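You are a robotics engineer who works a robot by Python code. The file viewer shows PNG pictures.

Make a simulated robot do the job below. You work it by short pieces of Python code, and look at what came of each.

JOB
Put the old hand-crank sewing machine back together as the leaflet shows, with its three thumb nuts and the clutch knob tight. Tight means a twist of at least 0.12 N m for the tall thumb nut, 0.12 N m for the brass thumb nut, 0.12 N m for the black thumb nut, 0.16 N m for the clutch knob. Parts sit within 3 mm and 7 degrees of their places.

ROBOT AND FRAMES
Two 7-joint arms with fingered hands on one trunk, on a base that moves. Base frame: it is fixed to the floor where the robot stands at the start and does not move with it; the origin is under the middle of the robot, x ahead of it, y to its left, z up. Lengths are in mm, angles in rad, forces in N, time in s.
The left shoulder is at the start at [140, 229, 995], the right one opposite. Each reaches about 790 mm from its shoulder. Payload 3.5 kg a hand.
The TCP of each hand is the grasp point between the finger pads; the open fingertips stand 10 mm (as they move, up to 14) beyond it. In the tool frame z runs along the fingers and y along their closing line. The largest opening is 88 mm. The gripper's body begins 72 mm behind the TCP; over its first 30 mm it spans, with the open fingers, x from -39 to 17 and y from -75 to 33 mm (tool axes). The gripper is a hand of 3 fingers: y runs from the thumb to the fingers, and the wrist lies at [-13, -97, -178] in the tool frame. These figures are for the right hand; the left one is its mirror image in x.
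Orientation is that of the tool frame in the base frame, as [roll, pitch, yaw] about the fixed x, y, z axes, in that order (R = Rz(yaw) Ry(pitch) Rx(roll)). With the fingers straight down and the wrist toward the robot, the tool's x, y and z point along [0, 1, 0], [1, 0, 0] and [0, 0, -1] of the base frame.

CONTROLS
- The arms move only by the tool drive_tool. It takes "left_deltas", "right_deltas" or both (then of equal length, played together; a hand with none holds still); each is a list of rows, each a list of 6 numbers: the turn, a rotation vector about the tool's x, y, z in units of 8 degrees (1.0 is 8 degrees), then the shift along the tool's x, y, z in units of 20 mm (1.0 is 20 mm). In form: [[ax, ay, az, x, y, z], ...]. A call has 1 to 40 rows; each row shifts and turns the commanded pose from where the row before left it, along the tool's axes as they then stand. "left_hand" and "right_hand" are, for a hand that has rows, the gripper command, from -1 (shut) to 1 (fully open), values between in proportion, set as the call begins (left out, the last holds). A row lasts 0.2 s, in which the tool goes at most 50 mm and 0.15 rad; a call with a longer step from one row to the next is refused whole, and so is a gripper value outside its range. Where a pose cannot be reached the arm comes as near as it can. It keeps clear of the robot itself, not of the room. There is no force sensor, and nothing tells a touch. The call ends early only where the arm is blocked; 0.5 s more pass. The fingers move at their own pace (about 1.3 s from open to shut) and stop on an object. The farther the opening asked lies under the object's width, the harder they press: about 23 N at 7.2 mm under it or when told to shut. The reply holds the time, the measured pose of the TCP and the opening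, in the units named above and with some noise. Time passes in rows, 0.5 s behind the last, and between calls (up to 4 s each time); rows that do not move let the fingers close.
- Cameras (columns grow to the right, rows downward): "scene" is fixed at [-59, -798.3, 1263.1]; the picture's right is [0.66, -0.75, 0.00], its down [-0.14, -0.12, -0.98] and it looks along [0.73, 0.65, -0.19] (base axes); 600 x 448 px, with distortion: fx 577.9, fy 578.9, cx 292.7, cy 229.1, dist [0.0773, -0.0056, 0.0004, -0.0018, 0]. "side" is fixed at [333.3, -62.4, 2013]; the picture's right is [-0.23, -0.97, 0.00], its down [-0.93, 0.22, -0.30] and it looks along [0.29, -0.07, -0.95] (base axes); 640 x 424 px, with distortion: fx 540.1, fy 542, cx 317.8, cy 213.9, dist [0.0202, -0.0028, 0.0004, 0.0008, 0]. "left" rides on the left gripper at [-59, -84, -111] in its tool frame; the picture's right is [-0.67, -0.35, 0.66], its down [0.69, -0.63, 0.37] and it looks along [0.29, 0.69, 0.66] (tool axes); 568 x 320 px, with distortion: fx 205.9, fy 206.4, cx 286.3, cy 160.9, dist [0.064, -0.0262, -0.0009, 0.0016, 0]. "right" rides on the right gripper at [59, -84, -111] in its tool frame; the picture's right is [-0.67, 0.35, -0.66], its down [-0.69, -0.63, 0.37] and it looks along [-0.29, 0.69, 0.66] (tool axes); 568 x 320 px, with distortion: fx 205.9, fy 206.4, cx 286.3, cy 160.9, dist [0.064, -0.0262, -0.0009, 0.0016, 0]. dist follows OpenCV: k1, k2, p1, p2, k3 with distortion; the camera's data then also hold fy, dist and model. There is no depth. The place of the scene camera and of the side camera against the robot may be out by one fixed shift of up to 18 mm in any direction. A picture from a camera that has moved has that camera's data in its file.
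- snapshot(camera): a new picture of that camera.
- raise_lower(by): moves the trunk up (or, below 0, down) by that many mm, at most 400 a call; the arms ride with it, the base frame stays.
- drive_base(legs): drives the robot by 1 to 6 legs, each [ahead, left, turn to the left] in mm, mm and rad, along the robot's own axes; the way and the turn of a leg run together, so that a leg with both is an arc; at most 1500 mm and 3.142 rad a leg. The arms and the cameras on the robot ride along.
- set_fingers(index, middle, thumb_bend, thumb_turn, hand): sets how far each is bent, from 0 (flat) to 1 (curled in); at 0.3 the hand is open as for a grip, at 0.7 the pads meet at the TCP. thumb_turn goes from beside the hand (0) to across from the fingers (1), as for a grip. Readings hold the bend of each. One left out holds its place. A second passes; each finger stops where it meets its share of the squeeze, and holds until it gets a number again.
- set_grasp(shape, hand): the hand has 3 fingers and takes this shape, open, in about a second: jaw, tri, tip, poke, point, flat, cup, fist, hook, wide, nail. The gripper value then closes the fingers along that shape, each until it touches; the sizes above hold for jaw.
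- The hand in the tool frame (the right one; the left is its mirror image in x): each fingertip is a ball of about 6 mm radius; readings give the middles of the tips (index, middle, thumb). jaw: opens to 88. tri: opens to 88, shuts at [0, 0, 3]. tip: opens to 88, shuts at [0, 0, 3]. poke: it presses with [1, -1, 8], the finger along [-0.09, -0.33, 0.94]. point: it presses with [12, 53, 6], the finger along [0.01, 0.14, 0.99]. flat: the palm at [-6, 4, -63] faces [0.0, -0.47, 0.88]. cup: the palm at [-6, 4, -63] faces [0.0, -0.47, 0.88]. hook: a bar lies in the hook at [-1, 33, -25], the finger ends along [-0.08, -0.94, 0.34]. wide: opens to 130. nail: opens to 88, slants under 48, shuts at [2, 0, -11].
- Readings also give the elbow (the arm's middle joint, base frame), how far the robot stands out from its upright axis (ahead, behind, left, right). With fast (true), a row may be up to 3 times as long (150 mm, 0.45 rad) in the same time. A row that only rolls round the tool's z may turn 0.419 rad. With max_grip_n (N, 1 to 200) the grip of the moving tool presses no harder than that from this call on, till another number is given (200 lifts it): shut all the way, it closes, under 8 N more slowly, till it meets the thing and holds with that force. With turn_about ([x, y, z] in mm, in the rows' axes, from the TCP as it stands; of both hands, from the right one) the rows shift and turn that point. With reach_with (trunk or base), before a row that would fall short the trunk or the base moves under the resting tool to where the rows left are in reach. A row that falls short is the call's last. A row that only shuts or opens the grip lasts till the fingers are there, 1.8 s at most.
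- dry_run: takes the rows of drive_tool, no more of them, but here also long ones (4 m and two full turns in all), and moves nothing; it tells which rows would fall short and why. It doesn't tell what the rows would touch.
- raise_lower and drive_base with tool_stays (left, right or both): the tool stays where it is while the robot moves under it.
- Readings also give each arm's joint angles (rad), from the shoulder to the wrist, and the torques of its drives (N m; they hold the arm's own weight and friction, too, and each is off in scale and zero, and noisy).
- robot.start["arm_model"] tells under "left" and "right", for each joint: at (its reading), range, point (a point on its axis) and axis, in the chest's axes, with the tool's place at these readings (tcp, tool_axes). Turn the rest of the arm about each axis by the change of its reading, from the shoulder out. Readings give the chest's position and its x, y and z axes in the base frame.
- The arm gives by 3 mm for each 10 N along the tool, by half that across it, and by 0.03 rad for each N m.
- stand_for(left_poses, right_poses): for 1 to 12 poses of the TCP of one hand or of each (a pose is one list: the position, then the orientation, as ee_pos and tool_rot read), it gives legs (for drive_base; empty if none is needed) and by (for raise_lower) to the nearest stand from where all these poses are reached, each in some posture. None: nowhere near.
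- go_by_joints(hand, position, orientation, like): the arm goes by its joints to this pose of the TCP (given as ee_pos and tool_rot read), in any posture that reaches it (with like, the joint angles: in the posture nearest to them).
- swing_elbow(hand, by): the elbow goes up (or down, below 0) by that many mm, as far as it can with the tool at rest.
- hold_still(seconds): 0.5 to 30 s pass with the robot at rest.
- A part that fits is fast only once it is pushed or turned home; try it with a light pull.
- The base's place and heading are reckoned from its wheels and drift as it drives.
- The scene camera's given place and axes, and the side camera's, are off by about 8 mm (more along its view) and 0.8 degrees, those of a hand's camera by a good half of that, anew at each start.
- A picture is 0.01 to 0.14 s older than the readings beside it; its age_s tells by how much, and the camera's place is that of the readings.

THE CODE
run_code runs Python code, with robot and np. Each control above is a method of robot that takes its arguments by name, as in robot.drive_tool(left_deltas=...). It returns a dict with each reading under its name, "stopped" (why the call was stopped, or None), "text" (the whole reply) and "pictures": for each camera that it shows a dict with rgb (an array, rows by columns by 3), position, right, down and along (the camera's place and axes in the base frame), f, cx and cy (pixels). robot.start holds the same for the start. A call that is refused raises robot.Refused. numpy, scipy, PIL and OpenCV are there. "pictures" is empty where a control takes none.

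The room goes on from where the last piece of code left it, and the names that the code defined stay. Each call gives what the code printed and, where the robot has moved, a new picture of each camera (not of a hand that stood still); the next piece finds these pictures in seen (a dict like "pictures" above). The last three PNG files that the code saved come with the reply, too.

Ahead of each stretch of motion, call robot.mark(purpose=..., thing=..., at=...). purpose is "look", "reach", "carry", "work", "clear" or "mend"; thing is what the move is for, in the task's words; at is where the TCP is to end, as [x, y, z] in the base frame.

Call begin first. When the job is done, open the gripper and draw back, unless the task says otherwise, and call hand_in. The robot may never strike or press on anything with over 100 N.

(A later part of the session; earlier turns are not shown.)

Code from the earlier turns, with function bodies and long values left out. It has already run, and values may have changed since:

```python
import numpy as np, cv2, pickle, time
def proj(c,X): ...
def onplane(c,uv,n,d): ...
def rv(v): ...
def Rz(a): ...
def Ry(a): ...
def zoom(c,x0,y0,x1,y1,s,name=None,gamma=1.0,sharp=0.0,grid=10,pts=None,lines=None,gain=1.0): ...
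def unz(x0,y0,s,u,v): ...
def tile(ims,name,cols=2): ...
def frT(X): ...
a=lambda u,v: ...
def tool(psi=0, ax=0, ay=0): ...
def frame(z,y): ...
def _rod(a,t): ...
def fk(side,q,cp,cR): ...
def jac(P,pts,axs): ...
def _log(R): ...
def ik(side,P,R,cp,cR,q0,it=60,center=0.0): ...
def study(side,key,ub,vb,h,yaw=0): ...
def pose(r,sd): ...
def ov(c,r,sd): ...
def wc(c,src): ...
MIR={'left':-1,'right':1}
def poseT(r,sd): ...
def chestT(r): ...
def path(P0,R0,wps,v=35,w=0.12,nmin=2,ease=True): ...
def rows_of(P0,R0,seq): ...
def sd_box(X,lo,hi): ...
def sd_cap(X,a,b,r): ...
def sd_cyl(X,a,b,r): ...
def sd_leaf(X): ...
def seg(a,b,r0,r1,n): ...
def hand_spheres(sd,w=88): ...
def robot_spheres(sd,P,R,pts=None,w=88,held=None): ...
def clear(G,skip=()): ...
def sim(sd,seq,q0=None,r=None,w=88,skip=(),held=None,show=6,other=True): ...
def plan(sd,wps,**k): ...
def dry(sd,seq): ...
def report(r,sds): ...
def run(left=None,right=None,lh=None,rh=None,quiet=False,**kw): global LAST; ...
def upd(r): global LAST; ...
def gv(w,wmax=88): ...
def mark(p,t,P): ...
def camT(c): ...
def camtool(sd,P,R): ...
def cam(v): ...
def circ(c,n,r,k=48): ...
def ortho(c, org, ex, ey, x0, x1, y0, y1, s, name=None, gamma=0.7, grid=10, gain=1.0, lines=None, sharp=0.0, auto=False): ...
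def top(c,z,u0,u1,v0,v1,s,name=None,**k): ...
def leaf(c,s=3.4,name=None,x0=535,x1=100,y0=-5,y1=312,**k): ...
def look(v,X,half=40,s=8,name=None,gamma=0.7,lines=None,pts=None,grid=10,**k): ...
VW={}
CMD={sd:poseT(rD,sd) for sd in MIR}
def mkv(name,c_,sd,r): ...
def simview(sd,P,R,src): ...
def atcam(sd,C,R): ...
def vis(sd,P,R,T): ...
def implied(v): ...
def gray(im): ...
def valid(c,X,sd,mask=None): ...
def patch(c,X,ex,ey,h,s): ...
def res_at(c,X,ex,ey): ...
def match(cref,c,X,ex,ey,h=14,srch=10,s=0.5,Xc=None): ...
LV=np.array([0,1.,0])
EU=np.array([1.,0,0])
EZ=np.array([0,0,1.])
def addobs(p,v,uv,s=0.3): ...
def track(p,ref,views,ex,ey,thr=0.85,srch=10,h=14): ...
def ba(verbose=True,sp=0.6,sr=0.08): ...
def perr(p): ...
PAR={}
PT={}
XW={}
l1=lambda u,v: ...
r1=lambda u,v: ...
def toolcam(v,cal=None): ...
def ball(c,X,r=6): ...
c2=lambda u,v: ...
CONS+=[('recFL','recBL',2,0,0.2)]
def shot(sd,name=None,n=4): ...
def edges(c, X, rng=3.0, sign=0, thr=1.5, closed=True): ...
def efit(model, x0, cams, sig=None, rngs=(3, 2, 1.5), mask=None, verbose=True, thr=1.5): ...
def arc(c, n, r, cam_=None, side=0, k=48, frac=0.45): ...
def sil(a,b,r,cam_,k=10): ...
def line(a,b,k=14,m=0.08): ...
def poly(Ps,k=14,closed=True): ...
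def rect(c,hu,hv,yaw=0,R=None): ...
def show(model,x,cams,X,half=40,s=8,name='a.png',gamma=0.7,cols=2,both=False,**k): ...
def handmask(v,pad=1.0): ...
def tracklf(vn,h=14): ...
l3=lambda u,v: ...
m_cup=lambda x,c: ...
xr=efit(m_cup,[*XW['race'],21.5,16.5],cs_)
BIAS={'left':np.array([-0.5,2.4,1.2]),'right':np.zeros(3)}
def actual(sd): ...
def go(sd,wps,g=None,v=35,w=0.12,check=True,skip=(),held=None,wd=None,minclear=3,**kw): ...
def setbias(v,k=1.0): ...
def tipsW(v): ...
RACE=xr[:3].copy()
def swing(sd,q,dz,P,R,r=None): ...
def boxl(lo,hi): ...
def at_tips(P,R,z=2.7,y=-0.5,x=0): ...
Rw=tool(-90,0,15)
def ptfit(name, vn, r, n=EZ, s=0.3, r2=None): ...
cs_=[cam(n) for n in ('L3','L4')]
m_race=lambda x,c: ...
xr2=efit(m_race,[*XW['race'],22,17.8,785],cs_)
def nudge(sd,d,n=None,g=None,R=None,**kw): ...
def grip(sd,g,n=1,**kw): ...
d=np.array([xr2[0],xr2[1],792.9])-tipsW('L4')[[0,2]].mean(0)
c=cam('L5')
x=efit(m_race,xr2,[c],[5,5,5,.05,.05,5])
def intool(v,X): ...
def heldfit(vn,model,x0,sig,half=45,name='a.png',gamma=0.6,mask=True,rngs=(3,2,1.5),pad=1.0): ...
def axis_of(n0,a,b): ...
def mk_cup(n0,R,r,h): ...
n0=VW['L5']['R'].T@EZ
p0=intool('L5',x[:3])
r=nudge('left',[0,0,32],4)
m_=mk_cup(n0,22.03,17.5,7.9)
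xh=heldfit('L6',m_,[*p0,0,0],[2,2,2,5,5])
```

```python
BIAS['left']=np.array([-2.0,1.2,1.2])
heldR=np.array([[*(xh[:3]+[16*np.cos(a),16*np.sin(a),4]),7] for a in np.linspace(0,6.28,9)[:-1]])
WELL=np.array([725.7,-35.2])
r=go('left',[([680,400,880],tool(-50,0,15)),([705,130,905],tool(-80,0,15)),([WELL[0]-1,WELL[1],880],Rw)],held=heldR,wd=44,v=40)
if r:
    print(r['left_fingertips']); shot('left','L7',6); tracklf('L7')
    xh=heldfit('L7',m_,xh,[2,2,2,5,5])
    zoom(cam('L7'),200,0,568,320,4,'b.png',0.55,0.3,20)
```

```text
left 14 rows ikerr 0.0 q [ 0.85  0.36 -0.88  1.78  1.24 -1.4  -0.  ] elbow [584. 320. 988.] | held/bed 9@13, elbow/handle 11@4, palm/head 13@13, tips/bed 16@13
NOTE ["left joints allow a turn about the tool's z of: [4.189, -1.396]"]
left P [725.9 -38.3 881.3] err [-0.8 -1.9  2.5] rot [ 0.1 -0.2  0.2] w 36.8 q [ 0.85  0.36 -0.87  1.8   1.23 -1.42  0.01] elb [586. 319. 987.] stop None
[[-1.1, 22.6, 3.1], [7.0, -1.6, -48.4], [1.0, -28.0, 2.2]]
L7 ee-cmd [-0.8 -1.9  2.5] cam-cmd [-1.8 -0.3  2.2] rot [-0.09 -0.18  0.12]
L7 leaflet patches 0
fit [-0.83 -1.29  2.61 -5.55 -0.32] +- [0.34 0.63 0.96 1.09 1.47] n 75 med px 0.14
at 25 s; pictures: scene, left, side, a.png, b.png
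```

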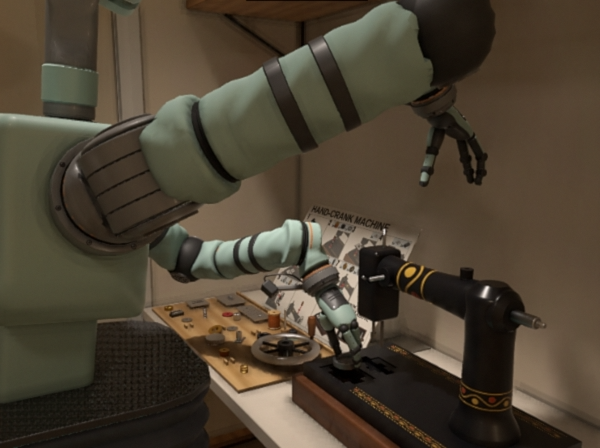

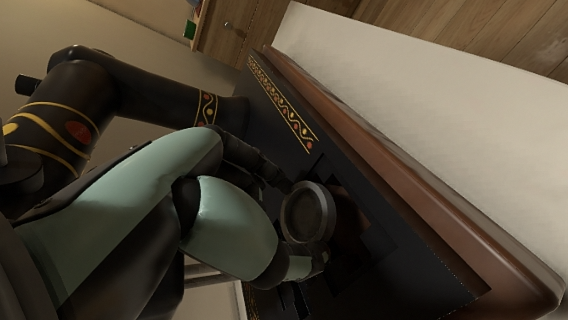

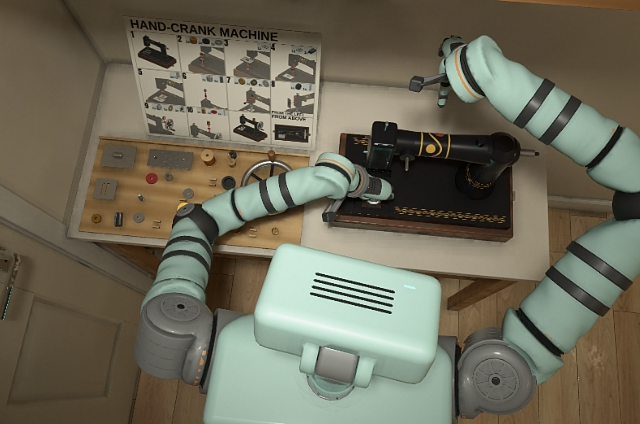

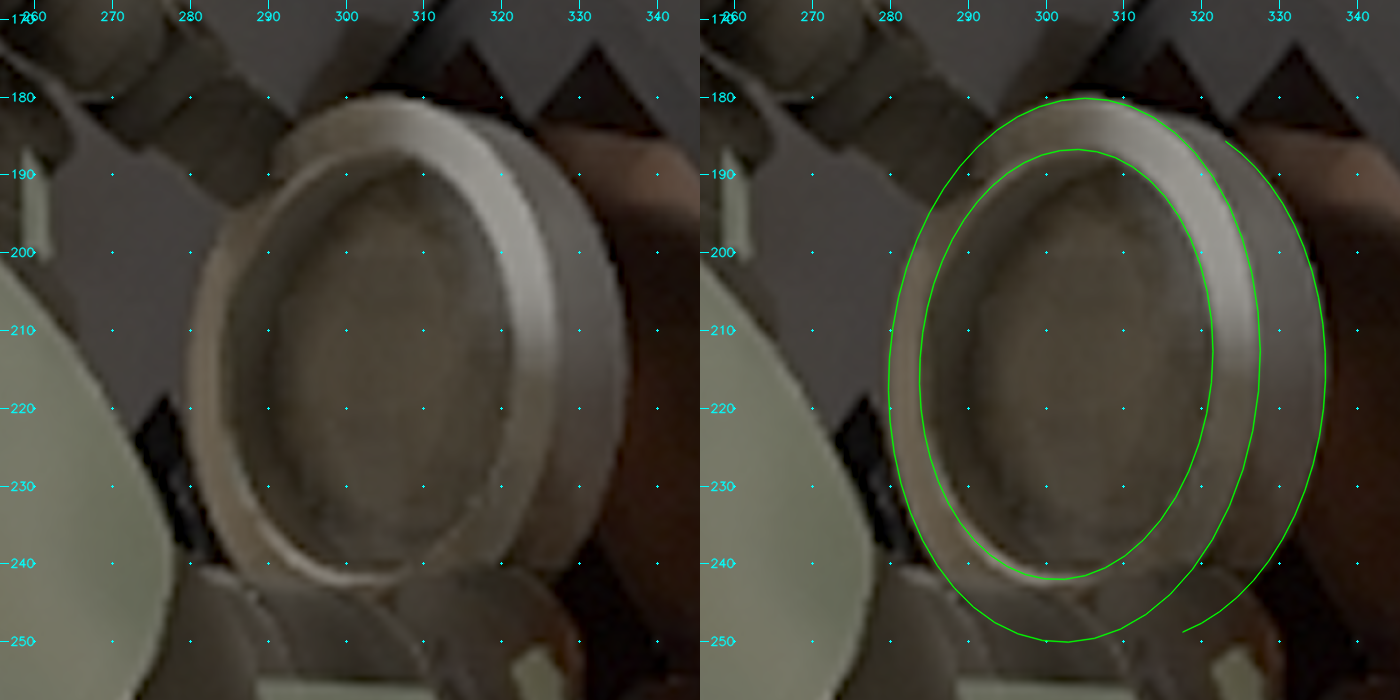

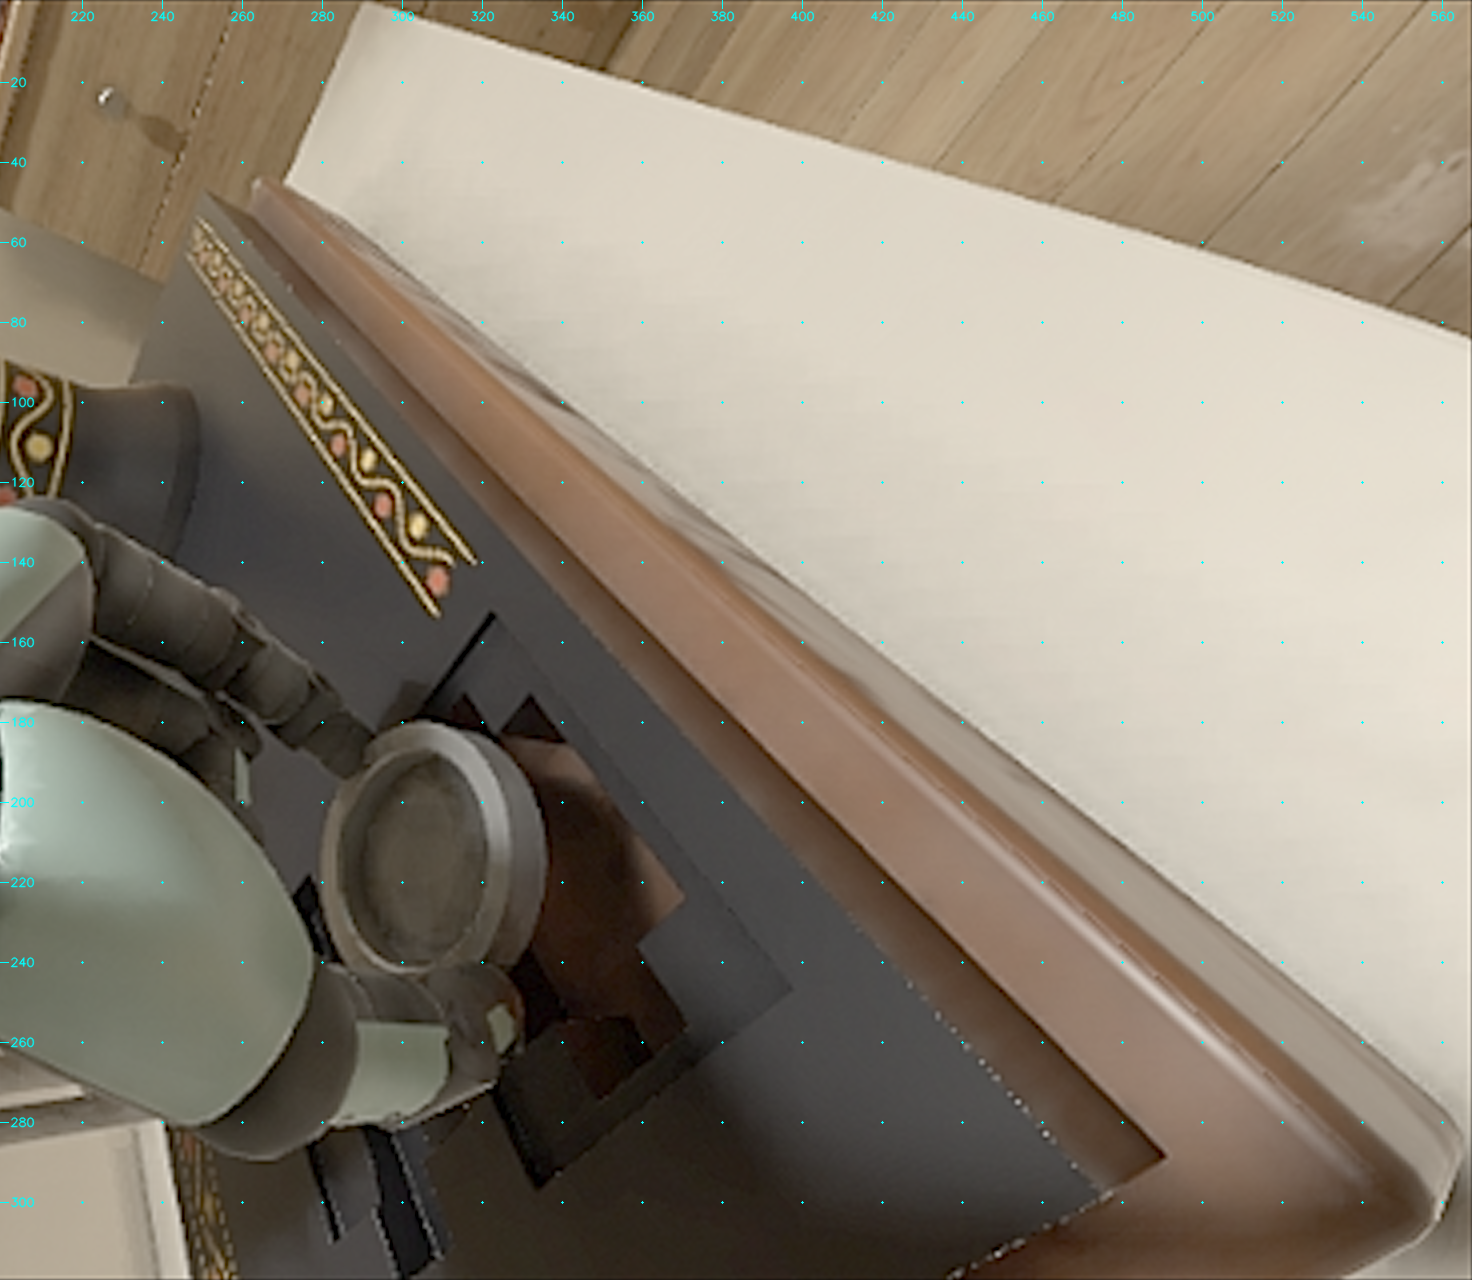

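```python
l7=lambda u,v: unz(200,0,4,u,v)
for n,a_,b_ in (('recFR',(493,612),(638,1063)),('recFL',(792,988),None),('recBL',(538,1189),None),('wFR',(531,695),(582,985)),('wFL',(684,899),(356,858)),('wiFL',(638,945),(414,804)),('wLF',(688,1028),(357,764)),('wLB',(598,1098),(472,669)),('wRF',(465,693),(697,963)),
  ('red1',(437,581),(743,1079)),('red2',(383,505),(884,1155)),('yel1',(418,523),(794,1139)),('red3',(339,444),(1009,1224)),('bedFL',(1102,1195),None)):
    addobs(n,'L7',l7(*a_),0.35)
    if b_: addobs(n,'R1',r1(*b_),0.4)
addobs('red1','C0',c2(377,851),0.5); addobs('red3','C0',c2(512,938),0.7)
del PT['bedFL']['R1']
CONS+=[('recFL','recFR',2,0,0.15),('red1','recFR',2,0,0.2),('red2','red1',2,0,0.15),('red3','red1',2,0,0.15),('yel1','red1',2,0,0.15),('bedFL','recFL',2,0,0.3),('wFR','wFL',2,0,0.2),('wiFL','wFL',2,0,0.2),('wLF','wFL',2,0,0.2),('wLB','wFL',2,0,0.2),('wRF','wFL',2,0,0.2)]
tracklf('L5'); tracklf('L6'); ba()
for n in ('recFR','recFL','recBL','wFR','wFL','wiFL','wLF','wLB','wRF','red1','red3','bedFL'): perr(n)
for n in ('LA','LB','L3','L4','L5','L6','L7'): v=VW[n]; print(n,'ee-mean',v['Pe']-v['P'],'corr',PAR['v_'+n][:3])
def m_bed(x,c):
    u,v,z,yaw,dz,hw,hr,wr,ru,rv_=x; Q=Rz(yaw); W=lambda a,b,h:np.array([u,v,z+h])+Q@np.array([a,b,0])
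    L=poly([W(-ru,-rv_,0),W(ru,-rv_,0),W(ru,rv_,0),W(-ru,rv_,0)])
    L+=poly([W(a,b,-dz) for a,b in ((-hw,-hw),(-wr,-hw),(-wr,-hr),(wr,-hr),(wr,-hw),(hw,-hw),(hw,hw),(wr,hw),(wr,hr),(-wr,hr),(-wr,hw),(-hw,hw))],8)
    return L
cL=cam('L7'); mk=handmask('L7',1.1); cv2.circle(mk,(306,214),38,1,-1); cL['mask']=mk
xb=efit(m_bed,[726,-35,XW['recFL'][2],0,3,22.6,36,11,29,41],[cL,cam('R1')],[2,2,1,1,1,1,1,1,1,1],rngs=(2,1.5,1.2),thr=1.0)
show(m_bed,xb,[cL,cam('R1')],xb[:3],[80,55],4.5,'a.png',0.45,both=True)
```

```text
L5 leaflet patches 62
L6 leaflet patches 73
m_left [ 2.29 13.55  4.28  0.32 -0.06  0.08] +- [0.43 0.45 0.72 0.06 0.06 0.07]
m_right [-3.91 -1.57 -3.36 -0.05  0.15 -0.44] +- [0.6  0.65 0.71 0.08 0.08 0.09]
f_side [-17.38   8.55  -1.18  -0.34   0.17  -0.35] +- [1.7  1.82 1.25 0.07 0.08 0.08]
f_scene [-8.16 15.8   0.69 -0.29 -0.39 -0.98] +- [1.63 1.32 1.57 0.06 0.07 0.07]
s_0 [-2.37 -0.14 -0.    0.    0.   -0.12] +- [0.87 1.06 0.05 0.   0.   0.09]
s_1 [-1.4   0.45 -0.   -0.    0.   -0.06] +- [0.65 0.88 0.05 0.   0.   0.07]
{'C0': (156, 0.15), 'L0': (100, 0.11), 'L1': (159, 0.09), 'L2': (153, 0.08), 'L3': (43, 0.11), 'L4': (70, 0.08), 'L5': (62, 0.06), 'L6': (73, 0.06), 'L7': (14, 0.14), 'LA': (88, 0.15), 'LB': (71, 0.1), 'R0': (160, 0.13), 'R1': (44, 0.19), 'R2': (26, 0.13), 'S0': (191, 0.13)}
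view corr rms [0.26 0.31 0.41 0.03 0.02 0.04]
recFR [697.5 -75.  854. ] +- [0.7 0.7 0.9] {'L7': [-0.2, -0.2], 'R1': [-0.4, -0.4]}
recFL [697.5   5.4 854. ] +- [0.6 0.5 0.9] {'R1': [0.0, 0.0], 'C0': [-1.1, -0.3], 'L7': [-0.1, 0.0]}
recBL [754.2   4.9 853.8] +- [0.7 0.5 0.9] {'R1': [-0.5, 0.7], 'C0': [-0.2, -0.1], 'L7': [-0.3, 0.1]}
wFR [703.5 -57.5 850.9] +- [0.6 0.6 1. ] {'L7': [-0.1, -0.0], 'R1': [-0.2, -0.1]}
wFL [703.6 -12.4 851. ] +- [0.6 0.5 0.9] {'L7': [0.0, -0.0], 'R1': [0.0, -0.1]}
wiFL [714.7 -12.  851. ] +- [0.6 0.5 1. ] {'L7': [0.1, -0.0], 'R1': [0.2, -0.0]}
wLF [715.7   0.6 851. ] +- [0.6 0.5 1. ] {'L7': [0.0, -0.1], 'R1': [-0.1, -0.3]}
wLB [736.6   0.1 850.9] +- [0.7 0.5 1. ] {'L7': [-0.1, 0.1], 'R1': [-0.0, 0.4]}
wRF [715.  -70.6 851. ] +- [0.7 0.7 1. ] {'L7': [0.1, -0.1], 'R1': [0.1, -0.2]}
red1 [702.8 -92.7 854.3] +- [0.7 0.7 0.9] {'L7': [0.5, -0.1], 'R1': [0.1, -0.2], 'C0': [0.9, 0.0]}
red3 [ 702.5 -155.1  854.3] +- [0.7 0.8 0.9] {'L7': [0.2, 0.2], 'R1': [0.3, 0.1], 'C0': [-0.3, 0.4]}
bedFL [685.6  34.4 853.9] +- [0.6 0.5 0.9] {'C0': [-0.8, -0.3], 'L7': [-0.0, 0.0]}
LA ee-mean [-0.48 -0.96  0.32] corr [ 0.25 -0.53  0.25]
LB ee-mean [ 0.37 -0.88 -0.62] corr [-0.37  0.45  0.24]
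L3 ee-mean [ 1.22 -0.19  0.63] corr [-0.16 -0.45  0.81]
L4 ee-mean [ 1.01 -0.77  0.72] corr [-0.01  0.48 -0.21]
L5 ee-mean [-0.19 -0.58 -0.14] corr [-0.1   0.38  0.36]
L6 ee-mean [ 0.49 -1.4  -0.52] corr [-0.35  0.11 -0.1 ]
L7 ee-mean [ 0.54 -0.85  0.13] corr [ 0.05 -0.4  -0.18]
fit [725.41 -34.77 854.91  -0.25   2.98  22.7   35.6   11.02  28.8   40.4 ] +- [0.14 0.13 0.32 0.17 0.32 0.11 0.17 0.13 0.18 0.14] n 241 med px 0.13
at 25 s; pictures: a.png
```

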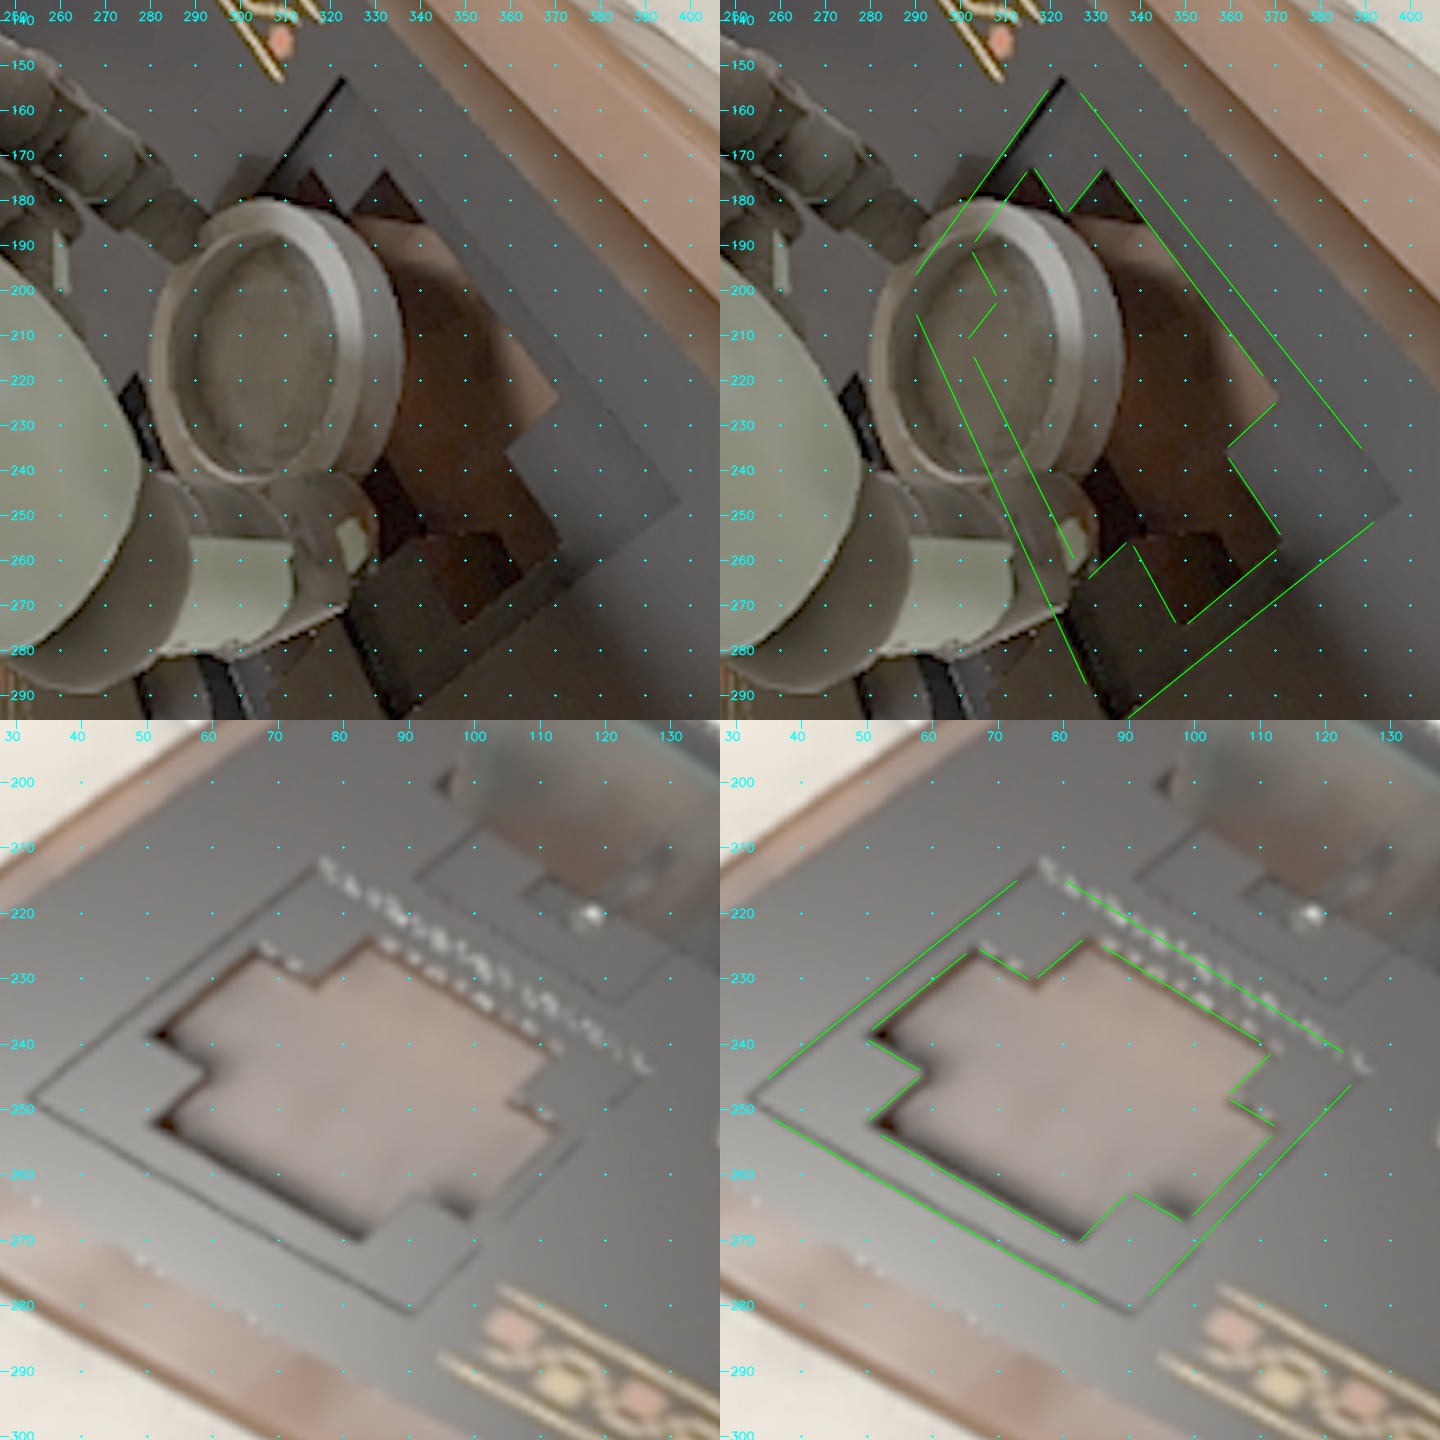

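```python
print('floor',onplane(cam('L7'),l7(565,742),LV,-57.5),onplane(cam('L7'),l7(505,736),LV,-57.5))
print('in tool at the grasp',intool('L5',xr2[:3]))
def vpose(v):
    v=VW[v] if isinstance(v,str) else v; return v['P']+v.get('dP',0),v.get('dR',np.eye(3))@v['R']
def align(n,t):
    n=np.array(n,float)/np.linalg.norm(n); t=np.array(t,float)/np.linalg.norm(t); a=np.cross(n,t); s=np.linalg.norm(a)
    return np.eye(3) if s<1e-9 else rv(a/s*np.arctan2(s,n@t))
def cmd_for(v,pt,X,Rnew=None):
    # commanded pose that brings tool point pt to X, given where view v found the hand
    v=VW[v] if isinstance(v,str) else v; sd=v['sd']; P,R=vpose(v); Pc,Rc=v['cmd'][sd]; Rn=R if Rnew is None else Rnew
    return np.array(X,float)-Rn@np.array(pt,float)-(P-Pc),Rn@R.T@Rc
def goc(sd,poses,g=None,v=12,w=0.08,nmin=2,**kw):
    return run(**{sd:plan(sd,poses,v=v,w=w,nmin=nmin),sd[0]+'h':g},**kw)
xh=heldfit('L7',m_,[-0.8,-1.5,2.6,-5,0],[1,0.6,1,5,5])
P,R=vpose('L7'); nW=R@axis_of(n0,xh[3],xh[4]); print('axis',nW,'race at',P+R@xh[:3])
WELL=np.array([725.7,-34.9]); ZB=854.3
Rn=align(nW,EZ)@R
T_=cmd_for('L7',xh[:3],[*WELL,ZB+7.9],Rn); print(T_[0],T_[1])
q,wo,_=sim('left',plan('left',[T_]),w=44)
r=goc('left',[T_],v=8); shot('left','L8',6); print(r['left_fingertips'],r['left_joint torques'])
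```

```text
floor [713.31 -57.5  832.17] [714.22 -57.5  849.11]
in tool at the grasp [-0.99  0.3   2.71]
fit [-0.85 -1.36  2.39 -5.65 -0.73] +- [0.24 0.38 0.59 1.05 1.25] n 75 med px 0.13
axis [-0.1  -0.01  0.99] race at [725.26 -36.54 878.46]
[727.41 -34.72 862.52] [[ 0.99  0.    0.16]
 [ 0.   -1.   -0.01]
 [ 0.16  0.01 -0.99]]
left 2 rows ikerr 0.0 q [ 0.85  0.35 -0.86  1.68  1.34 -1.37 -0.07] elbow [583. 316. 986.] | tips/bed -0@1, palm/head 4@1, fingers/bed 5@1, flange/head 9@1, upper/chest 17@0, fingers/head 20@1
NOTE ["left joints allow a turn about the tool's z of: [4.014, -1.396]"]
left P [724.5 -35.2 865.6] err [-2.9 -0.5  3.1] rot [ 0.  -0.2  0. ] w 37.2 q [ 0.85  0.35 -0.87  1.72  1.33 -1.38 -0.04] elb [584. 320. 986.] stop None
L8 ee-cmd [-2.9 -0.5  3.1] cam-cmd [-1.5 -1.2  2.2] rot [ 0.04 -0.17  0.08]
[[0.2, 23.0, 4.1], [6.7, -1.4, -48.1], [-0.8, -28.7, 1.4]] [11.09, 1.07, 4.81, 3.48, 0.08, 0.39, -0.05]
at 27 s; pictures: scene, left, side, a.png
```

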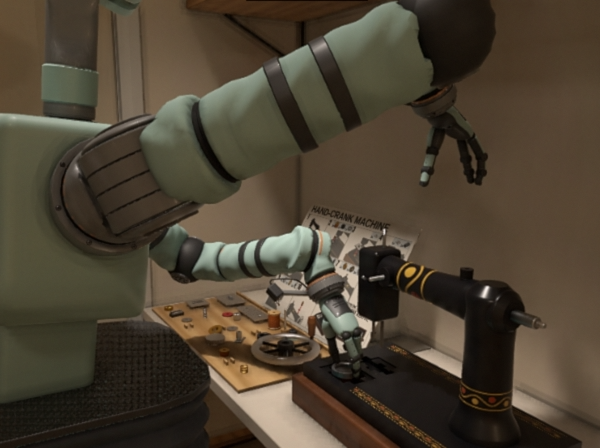

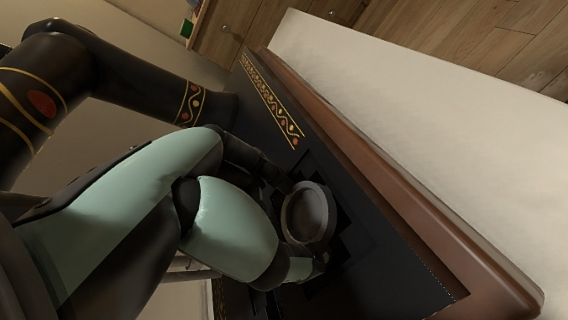

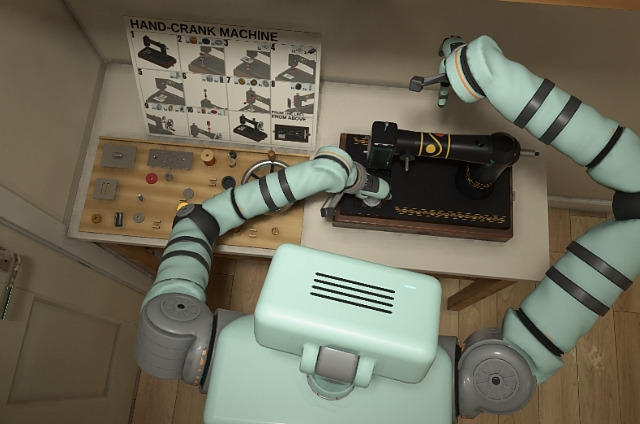

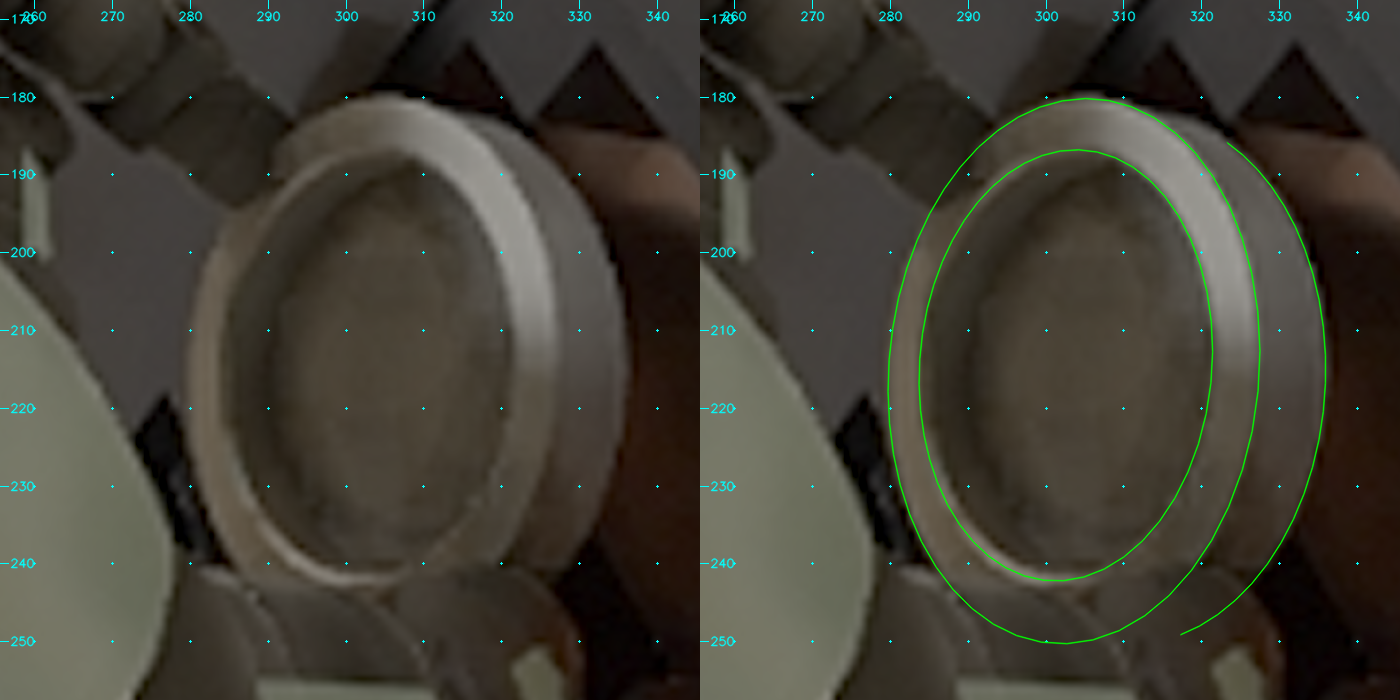

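```python
def trackpl(vn,names,ref,ex=EU,ey=LV,h=6,srch=5,thr=0.8,s=0.25):
    c=cam(vn); cr=cam(ref); m=handmask(vn,1.1) if VW[vn]['sd'] in MIR else None; n=[]
    for p in names:
        X=XW[p]; K=np.array([X+a*h*ex+b*h*ey for a in(-1,0,1) for b in(-1,0,1)])
        if not valid(c,K,None).all() or ref not in PT[p]: continue
        U=proj(c,K).round().astype(int)
        if m is not None and m[U[:,1],U[:,0]].any(): continue
        Xr=onplane(cr,PT[p][ref][0],np.cross(ex,ey),X@np.cross(ex,ey)); uv,sc=match(cr,c,Xr,ex,ey,h,srch,0.25)
        if uv is not None and sc>thr: addobs(p,vn,uv,s); n.append(p)
    print(vn,'tracked',n)
BEDP=['recFR','recFL','recBL','wFL','wiFL','red1','red2','yel1','red3','bedFL']
trackpl('L8',BEDP,'L7'); ba(False); print(PAR['v_L8'])
cL=cam('L8'); mk=handmask('L8',1.1); cv2.circle(mk,(306,214),38,1,-1); cL['mask']=mk
xb8=efit(m_bed,xb,[cL],[2,2,1,.1,.05,.02,.02,.02,.02,.02],rngs=(2,1.5,1.2),thr=1.0)
xh=heldfit('L8',m_,xh,[1,0.6,1,5,5]); P,R=vpose('L8'); X=P+R@xh[:3]; nW=R@axis_of(n0,xh[3],xh[4]); print('race',X,nW)
tile([look(cL,X,70,5,None,0.45),look(cL,X,70,5,None,0.45,m_bed(xb8,cL)+[(circ(X,nW,22),(255,0,0)),(circ(X-7.9*nW,nW,22),(255,0,0))])],'b.png')
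shot('scene','Ct'); look('Ct',X,30,12,'c.png',0.5,m_bed(xb8,cL)+[(circ(X,nW,22),(255,0,0)),(circ(X-7.9*nW,nW,22),(255,0,0))])
```

```text
L8 tracked ['recFR', 'recFL', 'recBL', 'wiFL', 'red3']
[ 0.11 -0.06 -0.44  0.03 -0.01 -0.01]
fit [725.55 -34.89 855.01  -0.24   2.98  22.7   35.6   11.02  28.8   40.4 ] +- [0.23 0.18 0.39 0.09 0.05 0.02 0.02 0.02 0.02 0.02] n 77 med px 0.08
fit [-1.19 -1.49  2.87 -5.81 -2.48] +- [0.27 0.39 0.6  1.27 1.47] n 76 med px 0.29
race [724.59 -34.19 861.7 ] [-0.   -0.03  1.  ]
at 27 s; pictures: a.png, b.png, c.png
```

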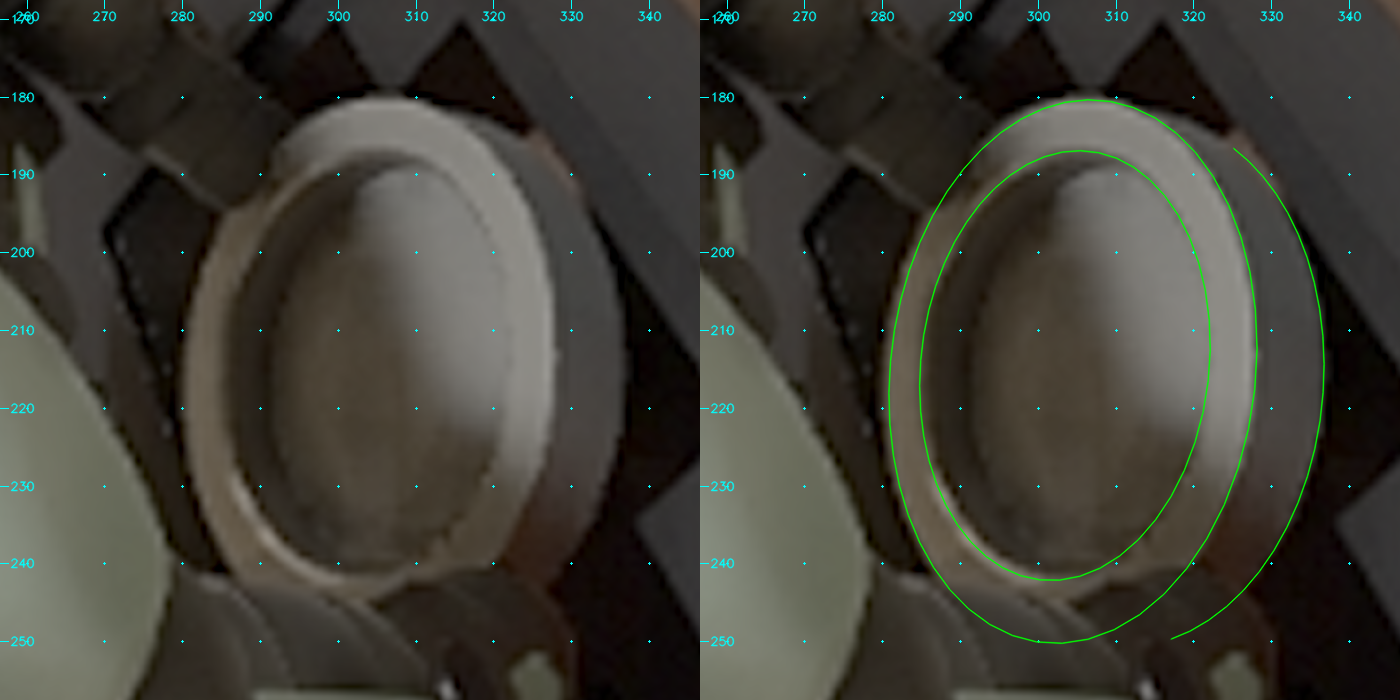

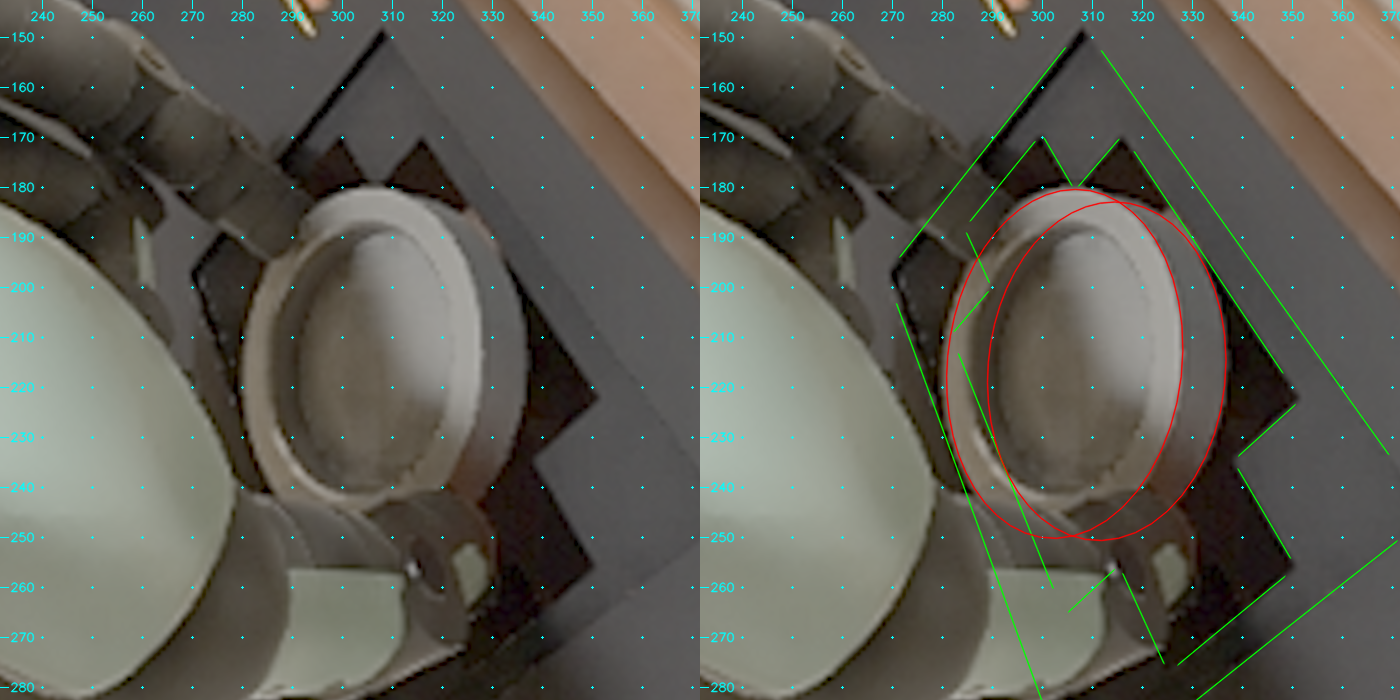

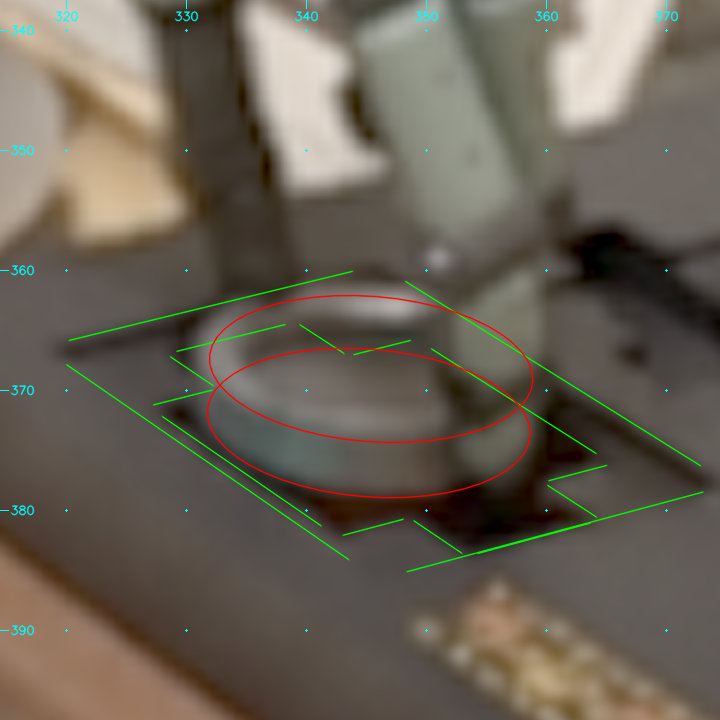

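```python
P,R=CMD['left']
r=run(left=[(P+[1.0,-0.7,-1.0],R),(P+[1.0,-0.7,-4],R),(P+[1.0,-0.7,-7],R),(P+[1.0,-0.7,-10],R)]); print(r['left_fingertips'],r['left_joint torques'])
shot('left','L9',4); trackpl('L9',BEDP,'L7'); ba(False)
xh=heldfit('L9',m_,xh,[1,0.6,1,5,5]); P,R=vpose('L9'); X=P+R@xh[:3]; nW=R@axis_of(n0,xh[3],xh[4]); print('race',X,nW)
cL=cam('L9'); tile([look(cL,X,70,5,None,0.45),look(cL,X,70,5,None,0.45,m_bed(xb8,cL)+[(circ(X,nW,22),(255,0,0)),(circ(X-7.9*nW,nW,22),(255,0,0))])],'a.png')
```

```text
NOTE ["left joints allow a turn about the tool's z of: [4.014, -1.396]"]
left P [726.5 -37.  853.2] err [-1.9 -1.6  0.7] rot [ 0.  -0.2  0. ] w 36.9 q [ 0.83  0.35 -0.87  1.7   1.31 -1.36 -0.07] elb [579. 317. 982.] stop None
[[0.2, 23.0, 4.1], [6.7, -1.4, -48.1], [0.9, -28.3, 1.7]] [10.51, 0.93, 3.85, 4.0, 0.3, 0.33, 0.01]
L9 ee-cmd [-1.9 -1.6  0.7] cam-cmd [-2.8  0.5  1.3] rot [ 0.03 -0.12  0.07]
L9 tracked ['recFR', 'recFL', 'yel1']
fit [-1.6  -1.38  2.97 -2.83 -1.1 ] +- [0.36 0.45 0.67 1.55 1.29] n 45 med px 0.42
race [724.73 -34.71 850.45] [ 0.05 -0.01  1.  ]
at 28 s; pictures: scene, left, side, a.png
```

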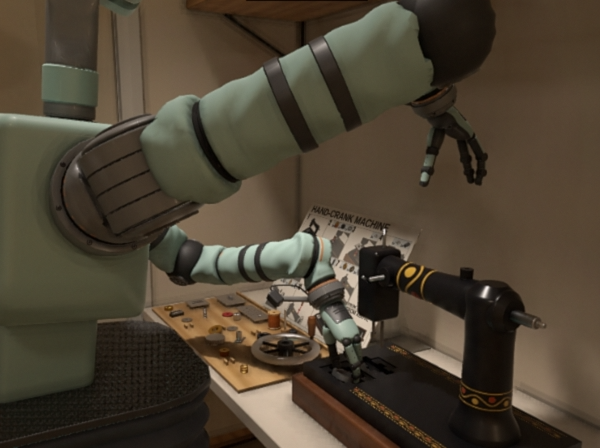

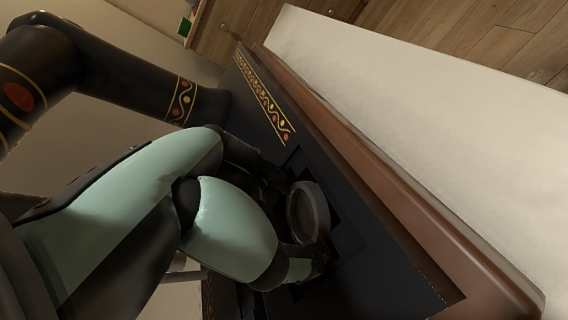

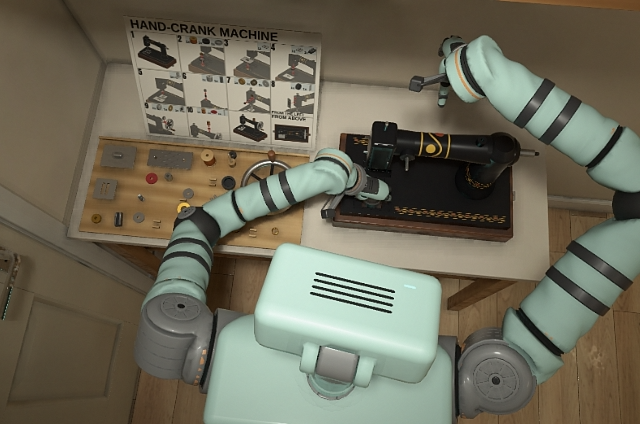

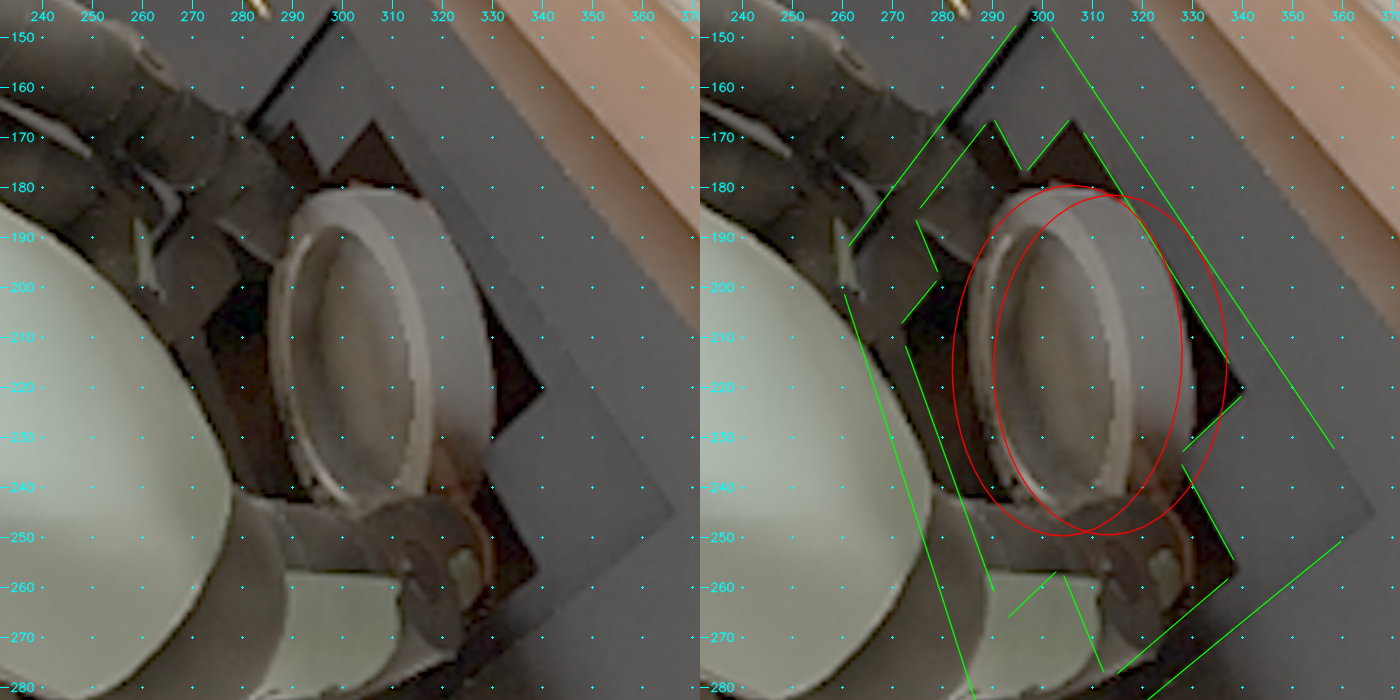

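```python
xh2=heldfit('L9',m_,[-1.1,-1.4,2.8,18,0],[1,0.6,1,10,4]); P,R=vpose('L9'); X=P+R@xh2[:3]; nW=R@axis_of(n0,xh2[3],xh2[4]); print('race',X,nW)
for h in (0,7.9):
    C_=circ(X-h*nW,nW,22); print(C_[C_[:,0].argmin()],C_[C_[:,0].argmax()])
```

```text
fit [ 0.12 -1.58  2.77 16.5  -2.82] +- [0.29 0.42 0.59 0.79 0.66] n 74 med px 0.14
race [726.4  -34.51 850.92] [ 0.37 -0.04  0.93]
[705.96 -34.83 859.06] [746.83 -34.19 842.77]
[703.04 -34.54 851.73] [743.9  -33.9  835.44]
at 28 s; pictures: a.png
```

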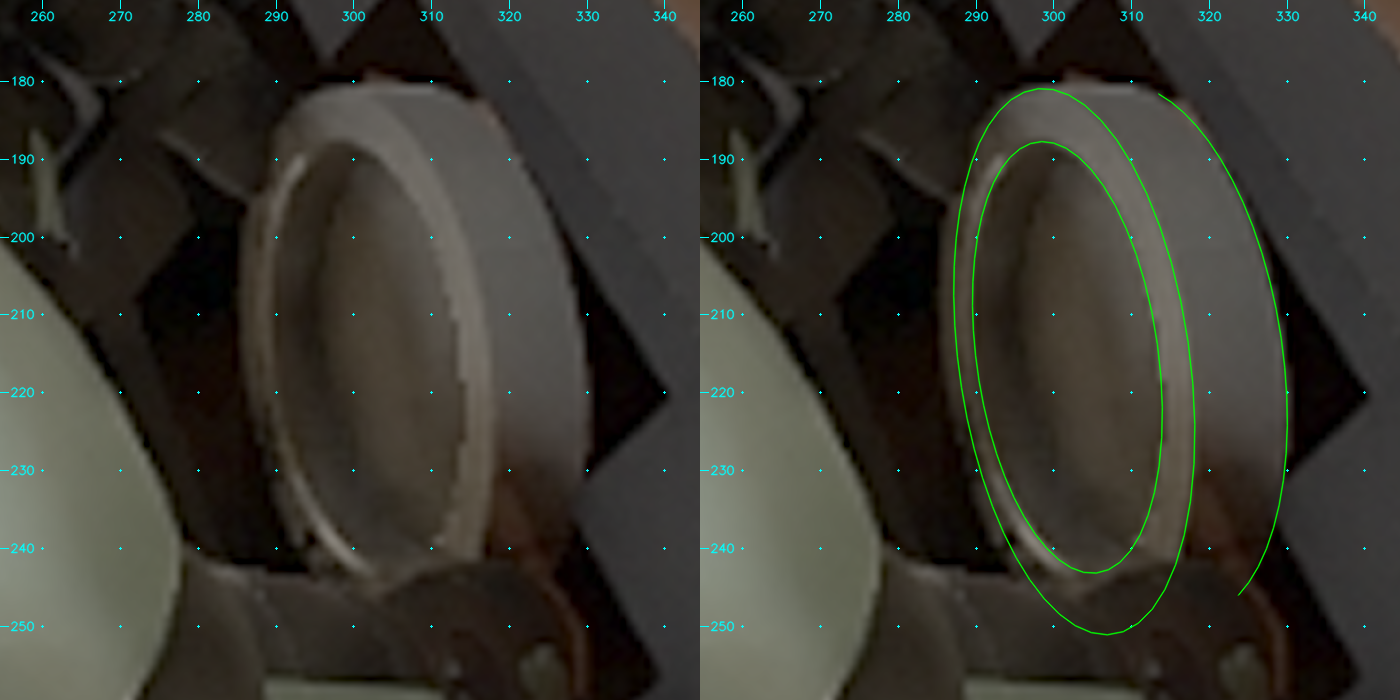

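```python
P,R=CMD['left']; R2_=Ry(-4)@R
r=run(left=[(P+[2.0,0,0.3],R),(P+[2.0,0,-2],R),(P+[1.6,0,-5],Ry(-2)@R),(P+[1.0,0,-8],R2_)]); print(r['left_fingertips'],r['left_joint torques'])
shot('left','L10',4); trackpl('L10',BEDP,'L7'); ba(False)
def racefit(vn,a0):
    global X,nW
    best=None
    xx=heldfit(vn,m_,[-0.5,-1.5,2.8,a0,-2],[1,0.6,1,10,4]); P,R=vpose(vn); X=P+R@xx[:3]; nW=R@axis_of(n0,xx[3],xx[4]); print('race',X,nW); return xx
xx=racefit('L10',8)
cL=cam('L10'); tile([look(cL,X,70,5,None,0.45),look(cL,X,70,5,None,0.45,m_bed(xb8,cL)+[(circ(X,nW,22),(255,0,0)),(circ(X-7.9*nW,nW,22),(255,0,0))])],'a.png')
```

```text
NOTE ["left joints allow a turn about the tool's z of: [4.014, -1.222]"]
left P [725.6 -37.6 845.7] err [-3.8 -2.2  1.2] rot [-0.1 -0.1  0.1] w 37.4 q [ 0.8   0.35 -0.88  1.72  1.21 -1.32 -0.09] elb [571. 319. 975.] stop None
[[0.4, 23.8, 3.1], [7.2, -3.4, -47.2], [0.4, -26.6, 2.2]] [9.7, 2.09, 3.82, 2.9, -0.2, -0.23, -0.03]
L10 ee-cmd [-3.8 -2.2  1.2] cam-cmd [-2.4  0.2  1. ] rot [-0.14 -0.13  0.07]
L10 tracked ['recFR', 'recFL', 'yel1']
fit [ 0.35 -1.43  2.33  5.64 -3.24] +- [0.34 0.46 0.64 0.97 1.09] n 50 med px 0.30
race [727.29 -34.87 844.14] [ 0.13 -0.04  0.99]
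at 29 s; pictures: scene, left, side, a.png
```

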